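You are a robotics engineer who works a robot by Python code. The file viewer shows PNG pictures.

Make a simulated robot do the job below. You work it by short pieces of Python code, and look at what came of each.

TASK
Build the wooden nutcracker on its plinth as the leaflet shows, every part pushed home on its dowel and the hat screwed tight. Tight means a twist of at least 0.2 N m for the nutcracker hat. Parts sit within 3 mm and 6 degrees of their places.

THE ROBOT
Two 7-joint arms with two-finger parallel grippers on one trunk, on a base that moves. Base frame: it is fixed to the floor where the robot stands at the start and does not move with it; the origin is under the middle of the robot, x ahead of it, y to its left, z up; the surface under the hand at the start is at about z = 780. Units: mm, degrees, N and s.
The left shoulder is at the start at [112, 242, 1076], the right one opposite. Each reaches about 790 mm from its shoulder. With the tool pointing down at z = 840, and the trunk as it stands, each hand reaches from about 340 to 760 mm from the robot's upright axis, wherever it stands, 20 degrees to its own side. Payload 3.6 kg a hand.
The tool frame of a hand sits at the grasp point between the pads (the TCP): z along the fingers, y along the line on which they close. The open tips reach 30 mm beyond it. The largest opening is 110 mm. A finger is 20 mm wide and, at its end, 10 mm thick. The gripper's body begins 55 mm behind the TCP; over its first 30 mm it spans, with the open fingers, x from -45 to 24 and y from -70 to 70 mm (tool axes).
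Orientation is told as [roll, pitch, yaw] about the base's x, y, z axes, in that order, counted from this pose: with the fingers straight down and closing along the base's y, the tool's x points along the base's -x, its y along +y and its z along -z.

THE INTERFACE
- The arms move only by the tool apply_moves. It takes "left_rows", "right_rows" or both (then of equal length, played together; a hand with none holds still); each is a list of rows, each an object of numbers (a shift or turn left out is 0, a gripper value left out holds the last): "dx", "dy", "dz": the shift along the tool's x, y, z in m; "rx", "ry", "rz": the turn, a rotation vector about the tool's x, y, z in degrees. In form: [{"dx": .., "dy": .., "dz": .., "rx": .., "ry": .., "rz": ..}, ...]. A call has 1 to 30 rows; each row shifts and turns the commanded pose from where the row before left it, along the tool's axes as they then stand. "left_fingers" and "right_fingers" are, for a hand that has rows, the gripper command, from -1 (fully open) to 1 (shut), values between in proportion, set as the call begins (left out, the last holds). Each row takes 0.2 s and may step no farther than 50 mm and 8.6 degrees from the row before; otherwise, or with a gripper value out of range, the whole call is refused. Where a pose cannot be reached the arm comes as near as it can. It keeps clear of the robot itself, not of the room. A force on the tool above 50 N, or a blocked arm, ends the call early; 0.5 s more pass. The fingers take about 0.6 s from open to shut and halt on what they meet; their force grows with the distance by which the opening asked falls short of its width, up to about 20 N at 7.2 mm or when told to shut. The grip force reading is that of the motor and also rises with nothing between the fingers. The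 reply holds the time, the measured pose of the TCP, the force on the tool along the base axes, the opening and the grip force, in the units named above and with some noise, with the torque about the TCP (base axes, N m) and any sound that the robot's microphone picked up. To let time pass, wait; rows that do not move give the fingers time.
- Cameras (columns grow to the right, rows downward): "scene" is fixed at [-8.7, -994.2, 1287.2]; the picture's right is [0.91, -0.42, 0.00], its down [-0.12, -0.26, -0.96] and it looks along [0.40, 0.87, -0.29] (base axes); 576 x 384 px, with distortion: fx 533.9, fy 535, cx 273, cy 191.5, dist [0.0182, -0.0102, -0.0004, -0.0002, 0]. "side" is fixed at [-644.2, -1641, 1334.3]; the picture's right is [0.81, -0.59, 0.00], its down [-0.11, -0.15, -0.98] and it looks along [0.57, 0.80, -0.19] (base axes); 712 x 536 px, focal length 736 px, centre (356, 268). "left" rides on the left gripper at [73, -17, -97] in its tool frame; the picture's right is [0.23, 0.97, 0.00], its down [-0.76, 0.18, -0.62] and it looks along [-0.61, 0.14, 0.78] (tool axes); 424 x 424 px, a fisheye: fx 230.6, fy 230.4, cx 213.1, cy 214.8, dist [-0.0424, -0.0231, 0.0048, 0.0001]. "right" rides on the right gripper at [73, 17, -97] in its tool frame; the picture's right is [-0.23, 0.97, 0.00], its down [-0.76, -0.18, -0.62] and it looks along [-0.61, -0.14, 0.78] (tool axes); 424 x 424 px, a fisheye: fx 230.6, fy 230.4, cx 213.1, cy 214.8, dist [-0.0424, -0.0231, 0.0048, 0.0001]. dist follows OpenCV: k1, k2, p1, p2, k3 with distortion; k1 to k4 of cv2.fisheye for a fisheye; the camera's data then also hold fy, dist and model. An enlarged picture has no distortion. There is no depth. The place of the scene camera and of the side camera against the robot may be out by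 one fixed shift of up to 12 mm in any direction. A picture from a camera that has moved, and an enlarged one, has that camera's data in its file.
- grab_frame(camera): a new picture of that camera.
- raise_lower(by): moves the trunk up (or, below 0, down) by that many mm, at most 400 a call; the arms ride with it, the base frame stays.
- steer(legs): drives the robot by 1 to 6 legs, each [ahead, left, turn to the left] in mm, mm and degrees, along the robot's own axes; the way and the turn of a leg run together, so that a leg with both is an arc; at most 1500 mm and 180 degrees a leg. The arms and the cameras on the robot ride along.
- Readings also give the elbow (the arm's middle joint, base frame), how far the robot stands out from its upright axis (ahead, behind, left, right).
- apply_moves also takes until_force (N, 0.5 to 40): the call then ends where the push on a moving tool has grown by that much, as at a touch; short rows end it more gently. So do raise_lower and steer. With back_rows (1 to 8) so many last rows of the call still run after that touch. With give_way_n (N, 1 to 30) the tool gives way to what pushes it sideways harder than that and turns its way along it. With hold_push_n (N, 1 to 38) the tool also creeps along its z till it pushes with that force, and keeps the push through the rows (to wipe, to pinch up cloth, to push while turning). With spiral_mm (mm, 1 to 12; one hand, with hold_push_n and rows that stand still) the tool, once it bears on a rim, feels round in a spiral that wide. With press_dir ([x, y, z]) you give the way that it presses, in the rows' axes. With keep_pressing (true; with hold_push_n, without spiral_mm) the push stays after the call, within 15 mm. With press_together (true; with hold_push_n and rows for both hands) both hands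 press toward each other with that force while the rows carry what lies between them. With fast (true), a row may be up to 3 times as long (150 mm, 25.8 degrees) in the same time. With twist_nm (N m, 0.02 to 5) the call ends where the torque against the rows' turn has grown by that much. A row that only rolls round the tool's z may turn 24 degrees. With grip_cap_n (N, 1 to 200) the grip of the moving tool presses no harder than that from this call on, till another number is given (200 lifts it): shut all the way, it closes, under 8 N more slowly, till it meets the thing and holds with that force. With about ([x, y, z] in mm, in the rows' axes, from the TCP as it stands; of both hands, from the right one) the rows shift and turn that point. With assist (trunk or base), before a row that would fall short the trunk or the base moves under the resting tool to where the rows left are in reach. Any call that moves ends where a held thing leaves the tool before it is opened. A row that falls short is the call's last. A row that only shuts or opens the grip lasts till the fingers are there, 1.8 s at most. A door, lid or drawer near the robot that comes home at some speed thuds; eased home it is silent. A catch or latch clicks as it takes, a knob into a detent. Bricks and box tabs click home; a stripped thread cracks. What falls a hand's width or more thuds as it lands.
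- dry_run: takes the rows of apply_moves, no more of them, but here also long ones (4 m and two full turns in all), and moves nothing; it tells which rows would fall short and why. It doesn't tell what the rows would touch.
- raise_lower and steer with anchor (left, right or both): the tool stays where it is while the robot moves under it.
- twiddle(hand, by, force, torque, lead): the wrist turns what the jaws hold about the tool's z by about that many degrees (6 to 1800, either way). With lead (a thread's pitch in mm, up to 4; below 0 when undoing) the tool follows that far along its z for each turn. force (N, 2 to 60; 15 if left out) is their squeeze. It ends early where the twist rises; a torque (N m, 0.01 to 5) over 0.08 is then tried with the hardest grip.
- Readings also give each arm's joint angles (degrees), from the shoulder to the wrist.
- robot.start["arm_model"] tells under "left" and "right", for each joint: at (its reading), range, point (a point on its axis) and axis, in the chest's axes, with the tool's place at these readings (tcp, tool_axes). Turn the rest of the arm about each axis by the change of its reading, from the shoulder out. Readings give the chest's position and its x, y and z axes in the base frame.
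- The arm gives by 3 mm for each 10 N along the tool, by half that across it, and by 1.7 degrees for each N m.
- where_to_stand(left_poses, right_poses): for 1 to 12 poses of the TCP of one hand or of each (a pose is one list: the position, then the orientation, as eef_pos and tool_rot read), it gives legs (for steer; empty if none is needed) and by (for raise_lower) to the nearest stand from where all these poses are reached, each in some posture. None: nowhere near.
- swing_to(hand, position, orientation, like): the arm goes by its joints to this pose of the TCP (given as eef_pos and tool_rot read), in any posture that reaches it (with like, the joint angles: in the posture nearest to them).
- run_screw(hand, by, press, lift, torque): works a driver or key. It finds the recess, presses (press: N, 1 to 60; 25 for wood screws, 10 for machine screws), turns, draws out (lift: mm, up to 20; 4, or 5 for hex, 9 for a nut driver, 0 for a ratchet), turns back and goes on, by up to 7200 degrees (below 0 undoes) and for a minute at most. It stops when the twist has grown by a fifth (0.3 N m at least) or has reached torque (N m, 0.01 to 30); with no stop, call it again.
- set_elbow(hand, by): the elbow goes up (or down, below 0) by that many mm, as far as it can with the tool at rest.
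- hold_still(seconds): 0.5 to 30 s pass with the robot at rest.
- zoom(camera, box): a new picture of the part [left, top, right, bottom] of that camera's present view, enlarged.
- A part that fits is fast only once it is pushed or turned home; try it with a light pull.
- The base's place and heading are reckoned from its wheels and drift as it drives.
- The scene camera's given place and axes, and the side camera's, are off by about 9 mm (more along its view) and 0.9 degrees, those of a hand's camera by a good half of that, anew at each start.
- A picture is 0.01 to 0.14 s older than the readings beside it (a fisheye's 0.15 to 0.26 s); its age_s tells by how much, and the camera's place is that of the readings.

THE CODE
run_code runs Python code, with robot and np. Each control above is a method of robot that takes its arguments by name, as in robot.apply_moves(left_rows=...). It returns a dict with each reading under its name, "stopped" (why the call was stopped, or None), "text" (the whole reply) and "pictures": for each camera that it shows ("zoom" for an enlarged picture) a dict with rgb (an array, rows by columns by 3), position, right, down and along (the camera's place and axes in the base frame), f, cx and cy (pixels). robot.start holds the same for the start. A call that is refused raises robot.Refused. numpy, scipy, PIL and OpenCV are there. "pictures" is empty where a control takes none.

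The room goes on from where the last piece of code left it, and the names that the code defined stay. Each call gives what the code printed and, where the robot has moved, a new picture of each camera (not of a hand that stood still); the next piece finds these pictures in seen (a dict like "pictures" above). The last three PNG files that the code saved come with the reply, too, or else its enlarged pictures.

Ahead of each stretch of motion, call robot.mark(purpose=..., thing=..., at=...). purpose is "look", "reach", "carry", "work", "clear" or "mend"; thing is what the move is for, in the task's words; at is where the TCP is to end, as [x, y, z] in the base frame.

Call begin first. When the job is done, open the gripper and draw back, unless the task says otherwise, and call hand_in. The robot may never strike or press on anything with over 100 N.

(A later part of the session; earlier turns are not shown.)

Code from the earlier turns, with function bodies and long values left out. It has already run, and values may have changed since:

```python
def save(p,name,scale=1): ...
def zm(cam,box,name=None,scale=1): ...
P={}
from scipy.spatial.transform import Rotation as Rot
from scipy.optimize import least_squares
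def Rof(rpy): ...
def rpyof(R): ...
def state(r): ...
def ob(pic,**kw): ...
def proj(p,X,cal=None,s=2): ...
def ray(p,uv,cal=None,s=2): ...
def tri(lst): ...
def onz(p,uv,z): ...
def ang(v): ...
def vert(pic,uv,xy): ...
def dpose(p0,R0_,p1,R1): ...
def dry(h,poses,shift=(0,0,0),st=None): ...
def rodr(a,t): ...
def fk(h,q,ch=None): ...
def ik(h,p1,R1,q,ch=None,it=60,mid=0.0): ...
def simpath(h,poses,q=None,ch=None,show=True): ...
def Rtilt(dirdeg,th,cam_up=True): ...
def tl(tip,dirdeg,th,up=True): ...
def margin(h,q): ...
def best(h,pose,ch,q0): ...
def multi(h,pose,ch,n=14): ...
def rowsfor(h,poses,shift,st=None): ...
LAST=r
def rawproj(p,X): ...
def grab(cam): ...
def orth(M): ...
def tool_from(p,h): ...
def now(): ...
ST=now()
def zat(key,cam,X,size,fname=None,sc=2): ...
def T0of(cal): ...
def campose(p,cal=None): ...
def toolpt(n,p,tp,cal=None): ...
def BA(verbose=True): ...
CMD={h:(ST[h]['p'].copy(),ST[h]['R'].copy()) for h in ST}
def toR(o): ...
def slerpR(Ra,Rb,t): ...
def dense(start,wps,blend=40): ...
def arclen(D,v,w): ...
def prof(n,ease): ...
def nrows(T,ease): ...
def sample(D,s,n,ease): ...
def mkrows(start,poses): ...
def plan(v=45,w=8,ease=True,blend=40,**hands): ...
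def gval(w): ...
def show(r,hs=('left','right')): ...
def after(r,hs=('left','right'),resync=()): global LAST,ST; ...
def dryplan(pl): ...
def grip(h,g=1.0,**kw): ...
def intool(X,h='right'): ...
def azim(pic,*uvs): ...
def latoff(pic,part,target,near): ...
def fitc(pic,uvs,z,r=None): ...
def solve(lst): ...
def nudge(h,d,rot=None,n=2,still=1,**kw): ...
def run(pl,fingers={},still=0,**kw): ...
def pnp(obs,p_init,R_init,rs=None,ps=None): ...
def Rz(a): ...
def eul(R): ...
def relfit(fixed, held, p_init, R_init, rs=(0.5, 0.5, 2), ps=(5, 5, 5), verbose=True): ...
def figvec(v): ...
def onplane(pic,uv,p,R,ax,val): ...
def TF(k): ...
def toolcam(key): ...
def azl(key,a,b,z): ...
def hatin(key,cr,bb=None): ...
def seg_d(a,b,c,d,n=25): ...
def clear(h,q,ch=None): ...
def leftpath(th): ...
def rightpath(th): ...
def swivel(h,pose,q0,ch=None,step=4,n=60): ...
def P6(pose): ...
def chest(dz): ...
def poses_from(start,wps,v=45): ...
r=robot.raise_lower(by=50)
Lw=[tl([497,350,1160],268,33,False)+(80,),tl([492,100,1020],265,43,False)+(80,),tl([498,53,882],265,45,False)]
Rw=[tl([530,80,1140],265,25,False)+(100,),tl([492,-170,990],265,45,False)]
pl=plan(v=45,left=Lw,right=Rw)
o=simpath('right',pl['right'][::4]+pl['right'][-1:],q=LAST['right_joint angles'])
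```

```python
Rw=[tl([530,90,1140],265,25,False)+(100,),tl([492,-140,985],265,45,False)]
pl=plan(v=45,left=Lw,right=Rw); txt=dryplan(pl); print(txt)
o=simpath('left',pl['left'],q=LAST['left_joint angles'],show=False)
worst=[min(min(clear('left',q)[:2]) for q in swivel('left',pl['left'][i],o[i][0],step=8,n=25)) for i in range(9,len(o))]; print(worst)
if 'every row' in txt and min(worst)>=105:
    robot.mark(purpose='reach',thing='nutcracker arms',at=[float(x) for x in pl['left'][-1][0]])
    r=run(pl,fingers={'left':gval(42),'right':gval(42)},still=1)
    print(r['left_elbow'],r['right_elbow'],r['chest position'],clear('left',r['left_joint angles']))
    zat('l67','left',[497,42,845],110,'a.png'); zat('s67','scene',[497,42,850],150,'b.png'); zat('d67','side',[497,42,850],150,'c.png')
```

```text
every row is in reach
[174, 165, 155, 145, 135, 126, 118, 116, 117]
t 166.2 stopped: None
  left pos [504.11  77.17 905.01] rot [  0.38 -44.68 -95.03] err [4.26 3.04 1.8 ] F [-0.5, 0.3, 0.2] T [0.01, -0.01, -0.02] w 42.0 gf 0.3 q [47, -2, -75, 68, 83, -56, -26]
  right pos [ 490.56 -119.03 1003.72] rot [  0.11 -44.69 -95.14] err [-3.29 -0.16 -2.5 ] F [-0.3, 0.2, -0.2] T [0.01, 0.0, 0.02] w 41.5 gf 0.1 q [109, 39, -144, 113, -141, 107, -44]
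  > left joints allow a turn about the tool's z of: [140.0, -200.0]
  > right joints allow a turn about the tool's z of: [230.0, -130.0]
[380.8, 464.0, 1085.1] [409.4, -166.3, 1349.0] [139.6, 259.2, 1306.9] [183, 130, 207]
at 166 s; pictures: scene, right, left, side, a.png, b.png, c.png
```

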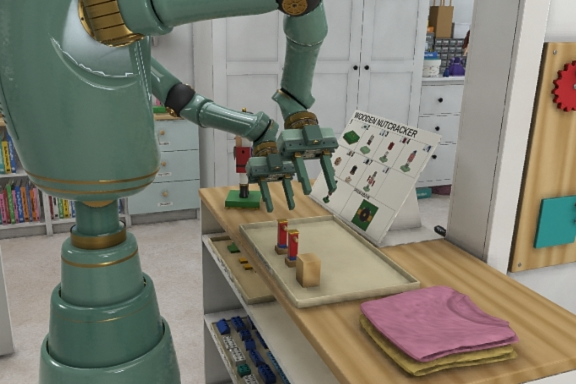

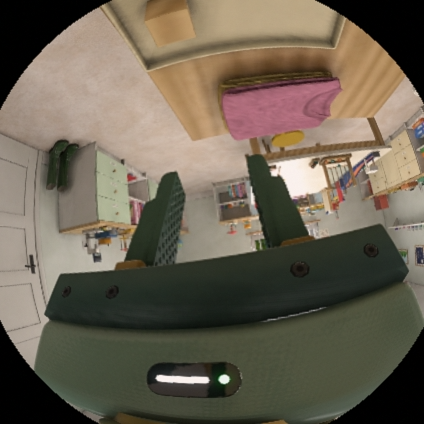

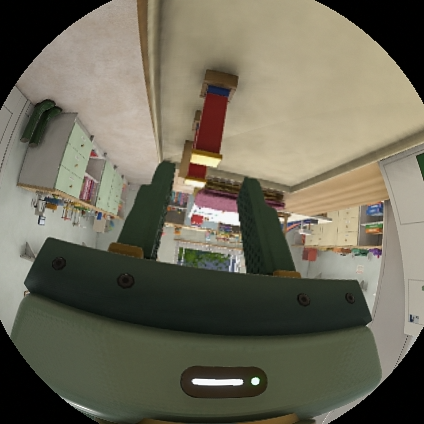

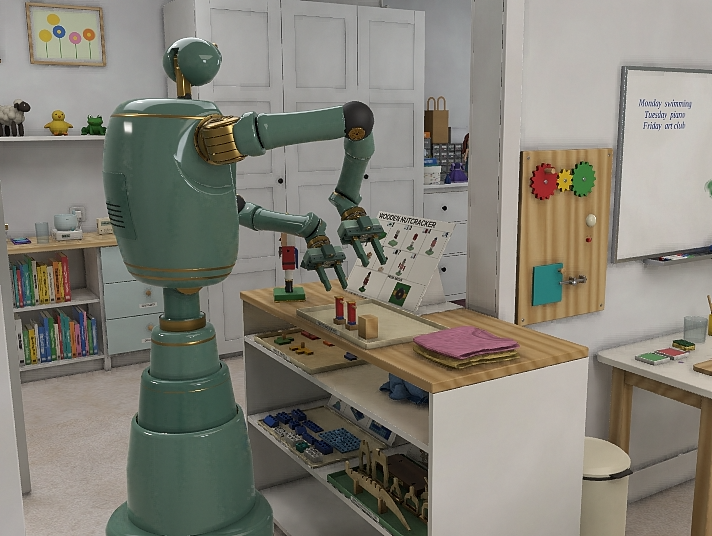

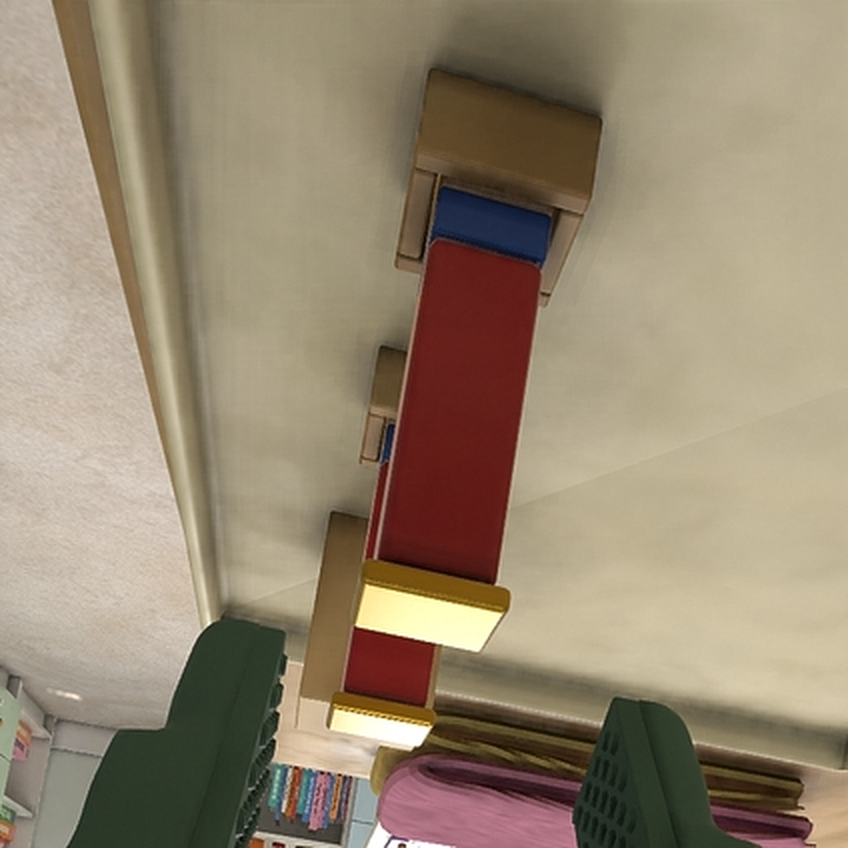

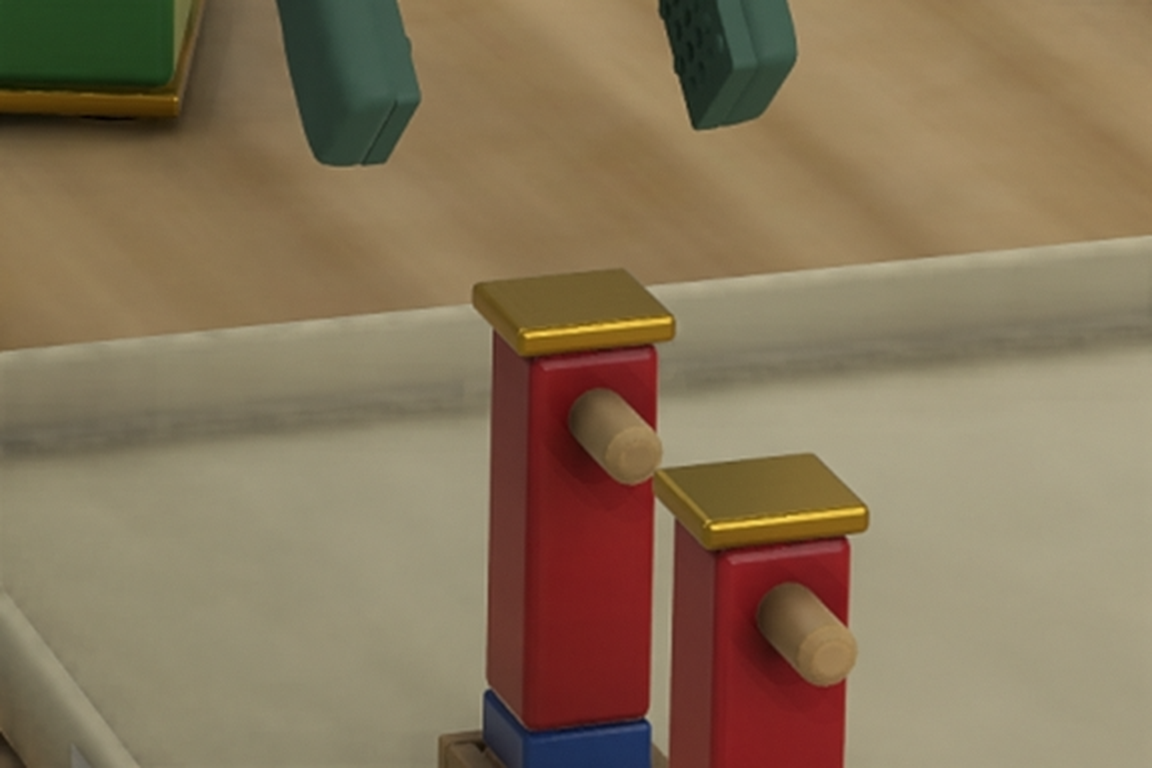

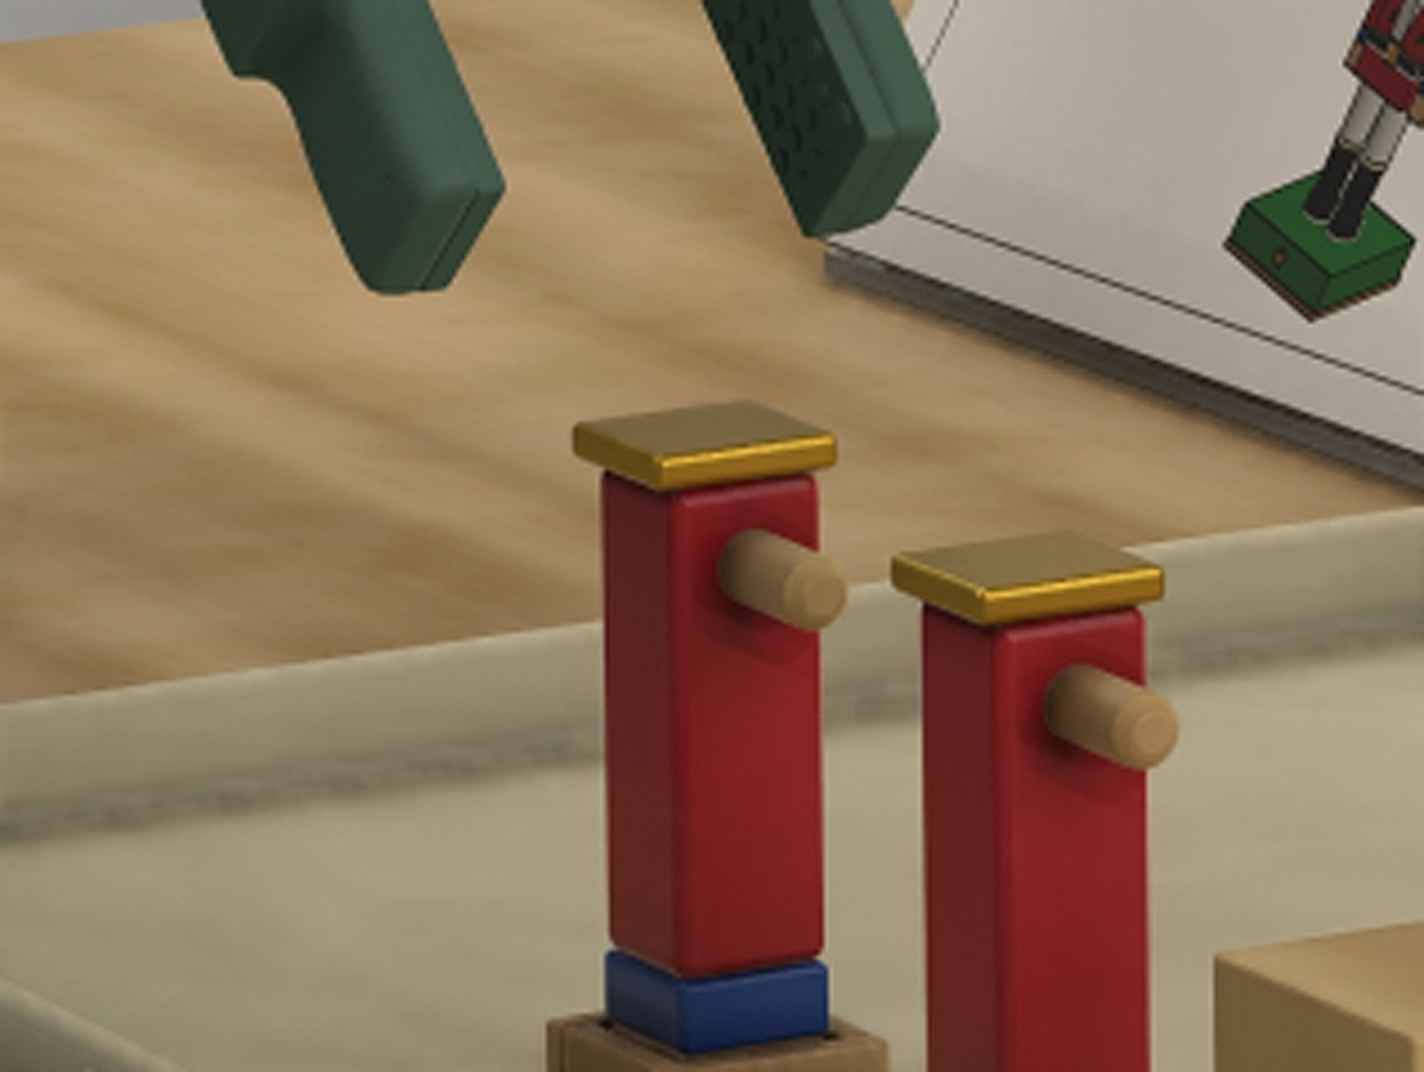

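```python
pts={'ni':[('l67',(355,625)),('s67',(521,330)),('d67',(661,457))],
     'no':[('l67',(361,582)),('s67',(473,285)),('d67',(573,424))],
     'fo':[('l67',(508,611)),('s67',(623,268)),('d67',(748,400))],
     'fi':[('l67',(480,652)),('s67',(675,316)),('d67',(836,435))]}
E={}
for k,v in pts.items():
    E[k]=tri(v); print(k,E[k],[np.round(proj(P[p],E[k])-uv,1) for p,uv in v],'left only',onz('l67',v[0][1],861.8))
pL,RL=ST['left']['p'],ST['left']['R']; w=LAST['left_grip_width']
for nm,xy,obs in (('far up',(-10,1),[('s67',(731,68)),('d67',(868,140))]),('far low',(10,1),[('s67',(692,128)),('d67',(806,236))]),('near up',(-10,-1),[('s67',(420,98)),('d67',(505,188))]),('near low',(10,-1),[('s67',(387,162)),('d67',(446,289))])):
    X=pL+RL@[xy[0],xy[1]*w/2,30]; print(nm,X,[np.round(np.array(uv)-proj(P[p],X),1) for p,uv in obs],proj(P['l67'],X))
print('socket',onz('l67',(414,167),797.4),onz('l67',(587,212),797.4),onz('l67',(430,68),783.4),onz('l67',(602,117),783.4))
```

```text
ni [486.    34.03 862.49] [array([-7.8, -8.3]), array([ 6.3, -3.1]), array([ 5.8, -5.8])] left only [487.02  28.87 861.8 ]
no [487.27  51.96 862.48] [array([-8.6, -9.1]), array([ 4.6, -3.6]), array([ 7.8, -4.8])] left only [488.3   47.44 861.8 ]
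fo [508.64  50.75 862.38] [array([ -7.6, -10.2]), array([ 5. , -4.3]), array([ 6.3, -6.3])] left only [510.26  45.9  861.8 ]
fi [506.56  31.38 862.46] [array([-5.9, -8.4]), array([ 3.7, -3.4]), array([ 6.5, -6.8])] left only [507.95  25.94 861.8 ]
far up [522.77  47.32 890.81] [array([-9.6, 13.3]), array([-10.5,  20.7])] [566.7  812.89]
far low [524.01  61.48 876.75] [array([-6.8,  6.3]), array([-7.9, 11.4])] [608.38 692.68]
near up [480.91  50.8  890.61] [array([-20.7,  10.6]), array([-27.4,  19.8])] [275.36 760.14]
near low [482.16  64.97 876.55] [array([-15.5,   7.3]), array([-23.6,  14.7])] [292.84 629.96]
socket [486.28  50.46 797.4 ] [513.3   48.22 797.4 ] [486.48  53.42 783.4 ] [513.29  50.86 783.4 ]
at 166 s; pictures: none, as the robot has not moved
```

```python
tgt=tl([496.2,41.3,835],265,45,False)
robot.mark(purpose='reach',thing='nutcracker arm',at=[float(x) for x in tgt[0]])
pl=plan(v=12,left=[tgt]); print(len(pl['left']),dryplan(pl))
r=run(pl,still=1); print(r['left_elbow'],r['chest position'],clear('left',r['left_joint angles']),r['left_eef_pos'])
zat('l68','left',[497,42,835],110,'a.png'); zat('s68','scene',[497,42,840],150,'b.png'); zat('d68','side',[497,42,840],150,'c.png')
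```

```text
6 every row is in reach
t 167.9 stopped: None
  left pos [502.02  62.77 856.6 ] rot [ -0.12 -45.01 -94.76] err [3.97 0.34 0.38] F [0.9, 0.1, 0.4] T [0.0, -0.02, -0.01] w 42.0 gf 0.0 q [44, -8, -74, 54, 86, -50, -39]
  > left joints allow a turn about the tool's z of: [130.0, -210.0]
[364.1, 432.3, 1075.4] [139.4, 259.0, 1306.9] [192, 149, 220] [501.5, 61.8, 856.0]
at 168 s; pictures: scene, left, side, a.png, b.png, c.png
```

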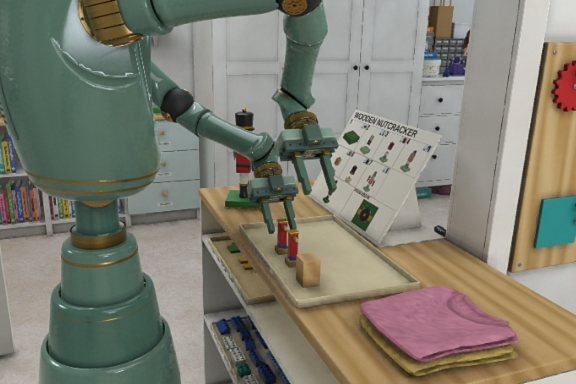

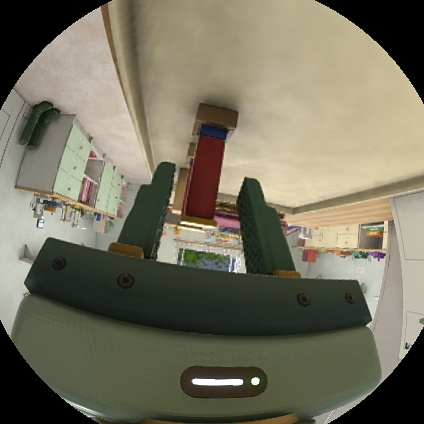

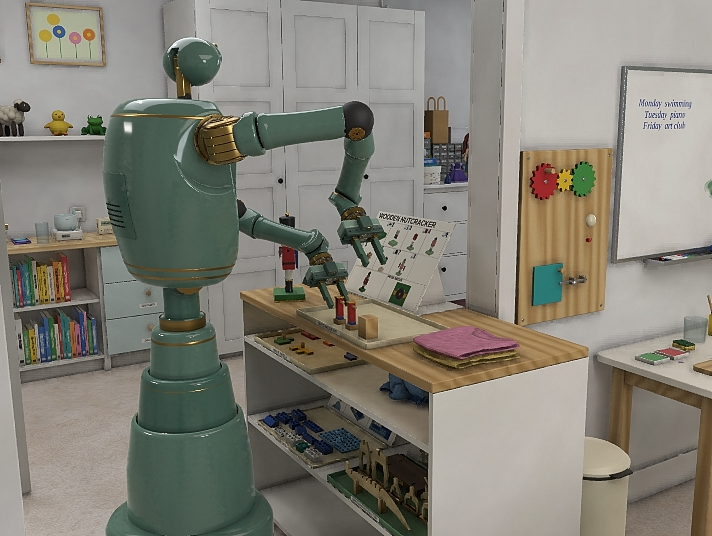

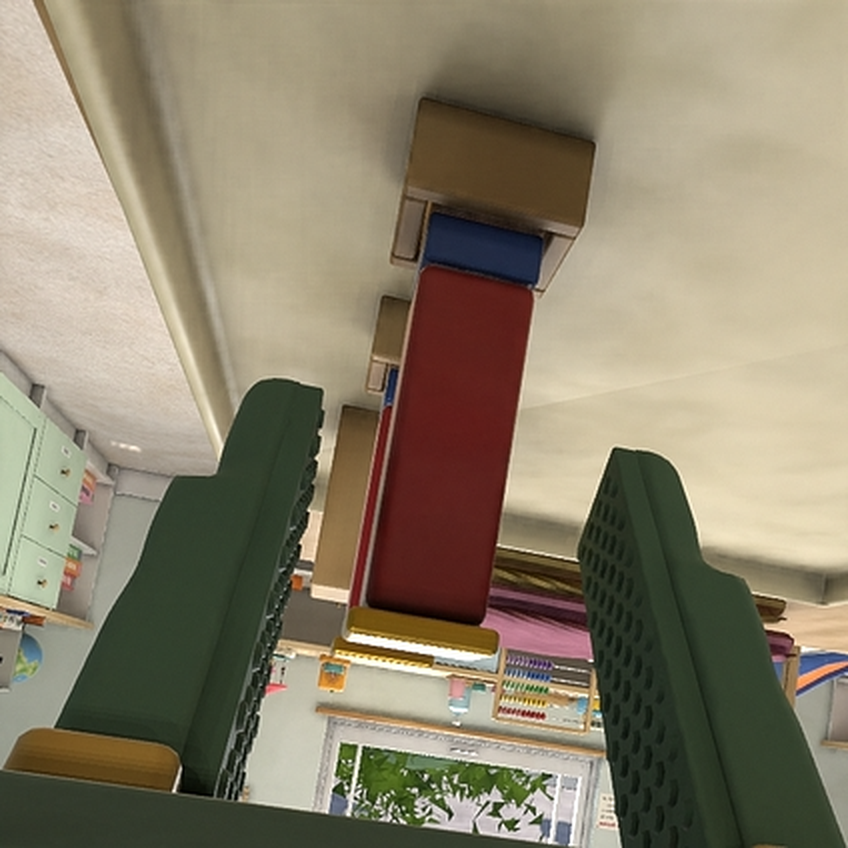

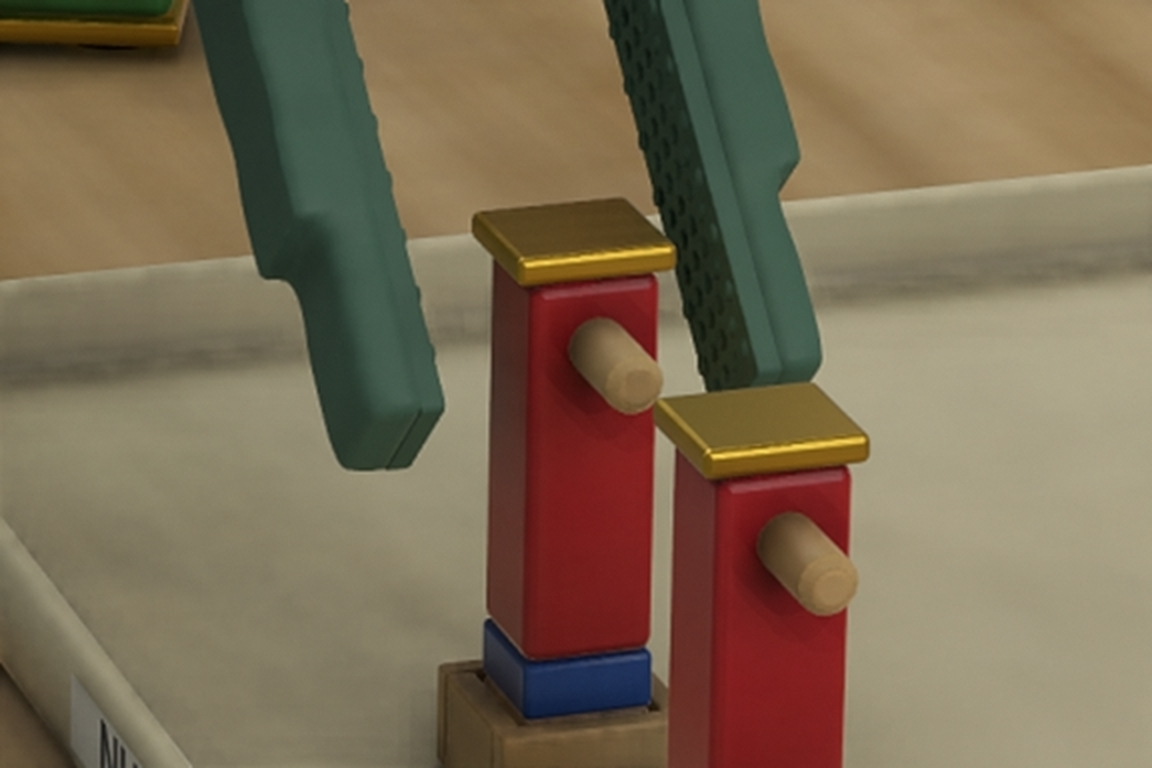

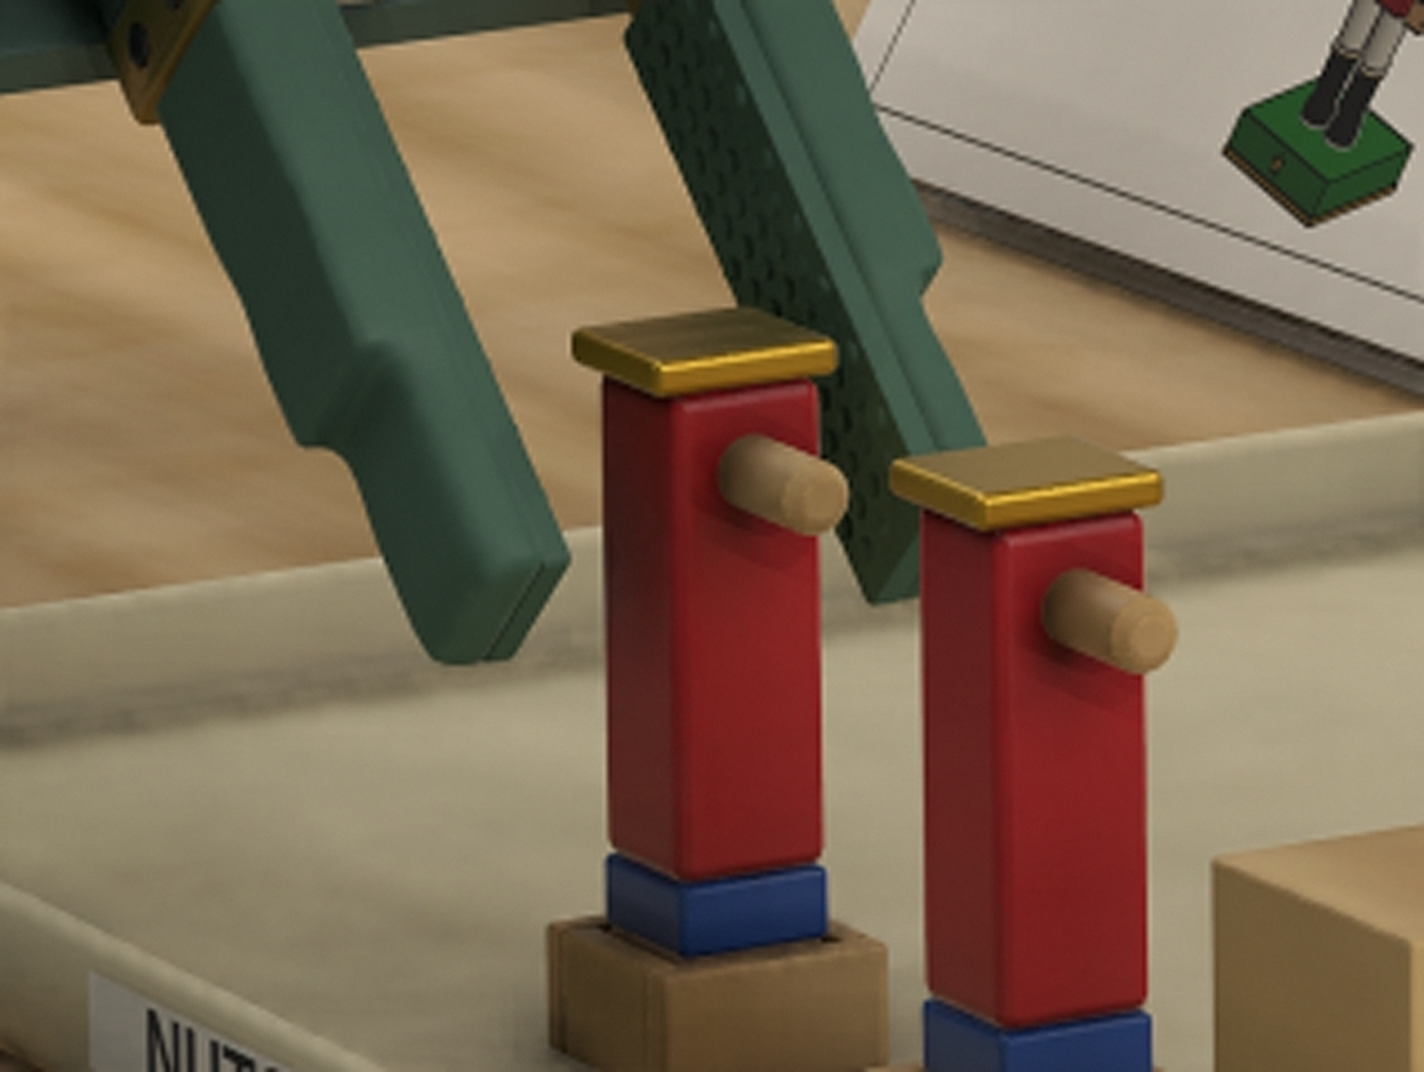

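```python
r=nudge('left',[-1.3,1.3,-1.3],n=1,still=1)
zat('l69','left',[497,42,835],80,'a.png'); zat('s69','scene',[497,42,840],100,'b.png'); zat('d69','side',[497,42,840],150,'c.png')
```

```text
t 168.5 stopped: None
  left pos [500.91  64.85 856.2 ] rot [  0.02 -45.09 -94.82] err [4.16 1.12 1.29] F [-0.3, -0.2, -0.7] T [-0.01, -0.01, 0.04] w 42.0 gf 0.0 q [43, -7, -74, 55, 85, -50, -39]
  > left joints allow a turn about the tool's z of: [130.0, -210.0]
  moved [-1.11  2.08 -0.4 ] reading [498.6, 64.5, 855.6] chest [139.4, 259.0, 1306.9]
at 169 s; pictures: scene, side, a.png, b.png, c.png
```

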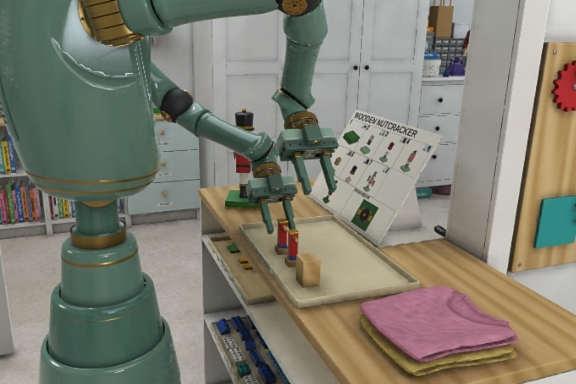

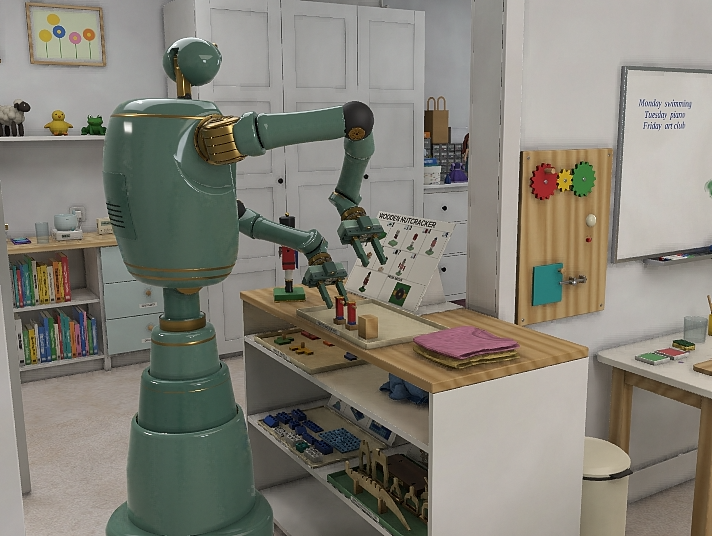

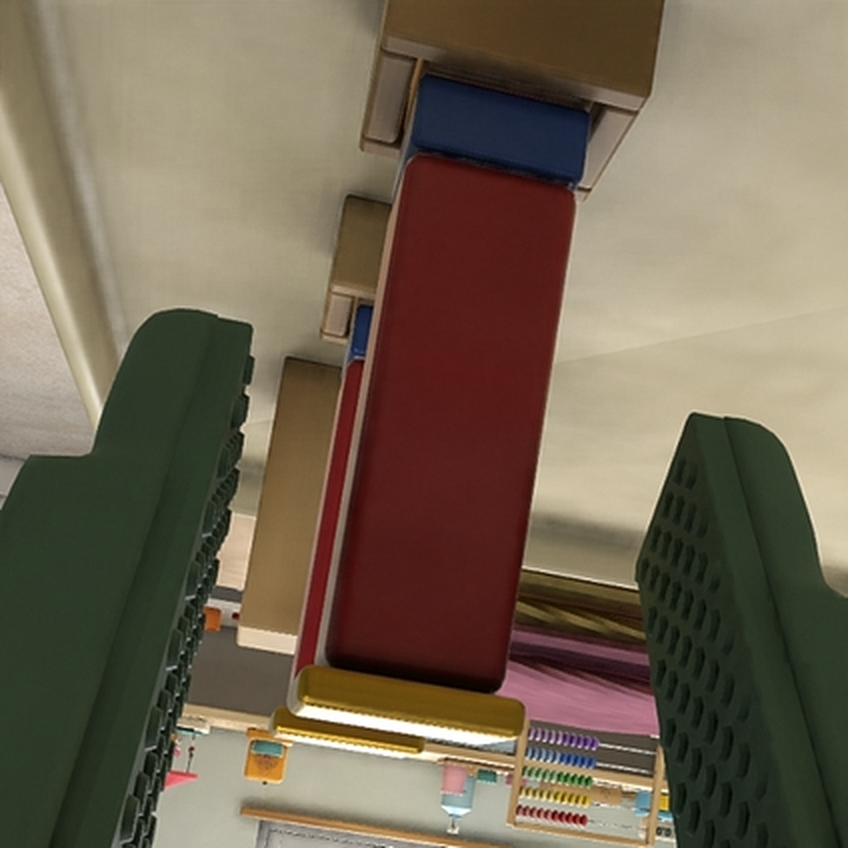

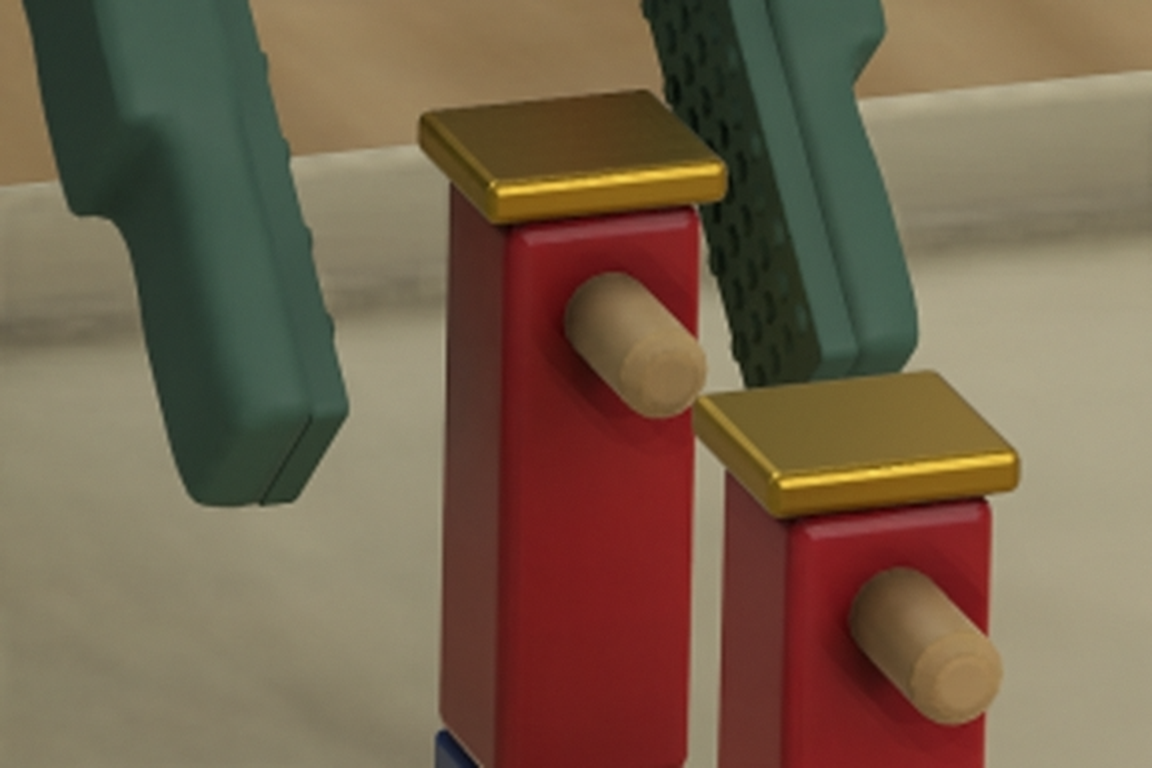

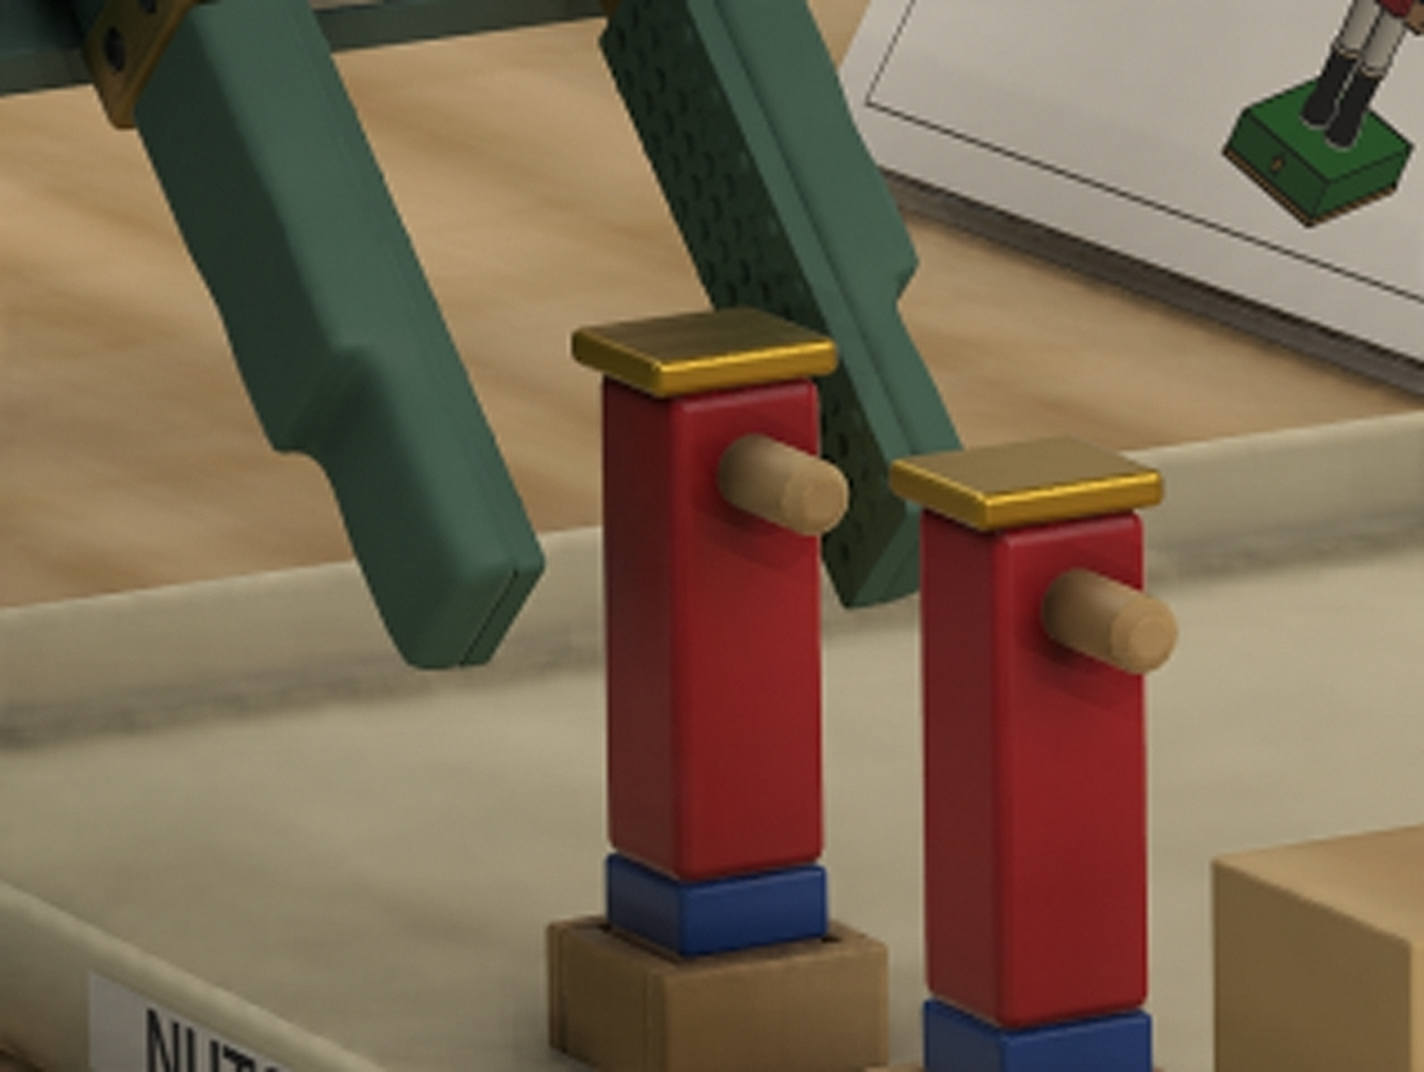

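```python
def armpts(d):
    W,T,Lb,EW,ET,Et,Ld=d   # X dowel dir, Y = left of it, Z up; origin on the inner face at the dowel axis
    m={}
    for s,n in((1,'p'),(-1,'m')):   # p: +Y side
        m['ei'+n]=(0,s*EW/2,Et); m['eo'+n]=(-ET,s*EW/2,Et); m['uo'+n]=(-ET,s*EW/2,Et-3.7); m['ui'+n]=(0,s*EW/2,Et-3.7)
        m['bi'+n]=(0,s*W/2,Et-Lb); m['bo'+n]=(-T,s*W/2,Et-Lb); m['to'+n]=(-T,s*W/2,Et-3.9); m['ti'+n]=(0,s*W/2,Et-3.9)
    m['d']=(Ld,0,0); m['d0']=(0,0,0)
    return {k:np.array(v,float) for k,v in m.items()}
AD0=np.array([17,16,56,21.6,18.6,13.1,14.8])
def armfit(h,obs,fobs,p0,az,dims=None,free=False,w=None,rs=(1,1,2),verbose=True):
    """pose of a toy arm in the frame of hand h's present reading; fixed cameras get a free shift, tied by the fingertips"""
    dims=AD0 if dims is None else dims; pics=sorted({o[0] for o in obs+fobs}); st=P[pics[0]]['st'][h]; w=st['w'] if w is None else w
    cams=sorted({P[k]['cam'] for k in pics}); R0=Rz(az)
    def res(x):
        R=Rot.from_rotvec(np.radians(x[3:6])).as_matrix()@R0; m=armpts(dims+x[6:13]); r=[]
        def pr(pic,X):
            i=15+3*cams.index(P[pic]['cam']); Xs=X+x[i:i+3]; p=P[pic]; o,Rc=campose(p); d=(Xs-o)@Rc[:,2]
            return proj(p,Xs),np.hypot(1.2,0.2*2*p['f']/d)
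        for pic,k,uv in obs:
            U,s=pr(pic,x[:3]+R@m[k]); r+=list((U-uv)/s)
        for pic,(sx,sy),uv in fobs:
            U,s=pr(pic,st['p']+st['R']@[sx*(9.4+x[13]),sy*(w/2+0.9+x[14]),30]); r+=list((U-uv)/s)
        res.n=len(r)
        r+=list(x[3:6]/np.array(rs))+list(x[6:13]/(1.0 if free else 0.1))+list(x[13:15]/0.7)
        for j,c in enumerate(cams): r+=list(x[15+3*j:18+3*j]/(0.7 if c==h else 3))
        return np.array(r)
    s=least_squares(res,np.r_[p0,np.zeros(12+3*len(cams))]); sd=np.sqrt(np.diag(np.linalg.inv(s.jac.T@s.jac))); x=s.x
    R=Rot.from_rotvec(np.radians(x[3:6])).as_matrix()@R0
    if verbose:
        print('res',np.round(s.fun[:res.n],1)); print('origin',x[:3],'+-',sd[:3],'rot',eul(R),'+-',sd[3:6]); print('dims',dims+x[6:13],'finger',x[13:15],{c:np.round(x[15+3*j:18+3*j],1) for j,c in enumerate(cams)})
        print('upper fingertip corner in arm frame',R.T@(st['p']+st['R']@[-10,0,30]-x[:3]))
    return x[:3],R,dims+x[6:13]
# dowel points 265 deg: +Y of the arm is 355 deg = far side ('p'), near side is 'm'
obs=[('d69','eim',(661,362)),('d69','eom',(573,330)),('d69','eop',(748,305)),('d69','eip',(836,341)),('d69','bim',(682,880)),('d69','bom',(609,855)),('d69','bip',(824,864)),('d69','d',(822,505)),('d69','uim',(662,397)),('d69','uip',(837,374)),('d69','uom',(573,363)),
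     ('s69','eim',(492,183)),('s69','eom',(419,114)),('s69','eop',(649,88)),('s69','eip',(727,162)),('s69','d',(668,373)),('s69','uim',(492,225)),('s69','uip',(726,202)),('s69','bom',(439,725)),
     ('l69','bom',(408,151)),('l69','bop',(577,188)),('l69','uom',(301,664)),('l69','uop',(528,700)),('l69','eom',(292,707)),('l69','eop',(521,742))]
fobs=[('d69',(-1,-1),(545,565)),('d69',(1,-1),(486,663)),('d69',(1,1),(847,607)),('s69',(-1,-1),(348,410)),('s69',(1,-1),(297,501)),('s69',(-1,1),(822,364)),
      ('l69',(1,-1),(252,323)),('l69',(1,1),(691,414)),('l69',(-1,1),(636,575))]
pa,Ra,AD=armfit('left',obs,fobs,[497.4,32.5,850],265,free=True)
```

```text
res [-0.6  0.8 -0.3  0.2  0.2  0.3  0.3 -1.   0.4  1.8 -0.5 -1.3 -0.3 -0.9 -0.9 -1.5 -0.9  0.5 -0.  -0.5 -0.2  0.7  0.5  1.2 -0.8  0.2 -0.3  0.5  0.1 -0.8  0.6
  1.5  0.1  0.6  0.  -0.7 -1.   1.   0.4  0.8 -0.7 -0.1  0.9  1.4 -0.2  1.2  2.  -0.2  0.4 -0.3  1.5 -0.3  0.9  0.4  0.3  0.8  0.8  0.1 -0.9  0.3  0.9 -3.8
 -1.9  0.9 -0.5 -0.5 -0.2 -3.4]
origin [497.58  31.66 849.77] +- [0.18 0.33 0.25] rot [ -0.3    0.12 -94.3 ] +- [0.3  0.14 0.45]
dims [17.18 15.88 56.55 21.54 18.46 13.28 14.64] finger [0.19 0.05] {'left': array([-0.3,  0.8,  0.3]), 'scene': array([-1.3,  2.5, -1.5]), 'side': array([-2.5,  0.6, -0.9])}
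upper fingertip corner in arm frame [-5.03  0.62 -7.68]
at 169 s; pictures: none, as the robot has not moved
```

```python
r=grip('left',1.0)
zat('l70','left',[497,42,835],80,'a.png'); zat('s70','scene',[497,42,835],120,'b.png'); zat('d70','side',[497,42,840],150,'c.png')
```

```text
t 169.3 stopped: None
  left pos [501.22  64.56 856.19] rot [ -0.18 -45.06 -94.71] err [4.47 0.83 1.28] F [0.2, -1.3, 0.3] T [0.02, 0.05, -0.02] w 16.9 gf 20.5 q [44, -8, -74, 55, 85, -51, -39]
  > left joints allow a turn about the tool's z of: [130.0, -210.0]
at 169 s; pictures: scene, left, side, a.png, b.png, c.png
```

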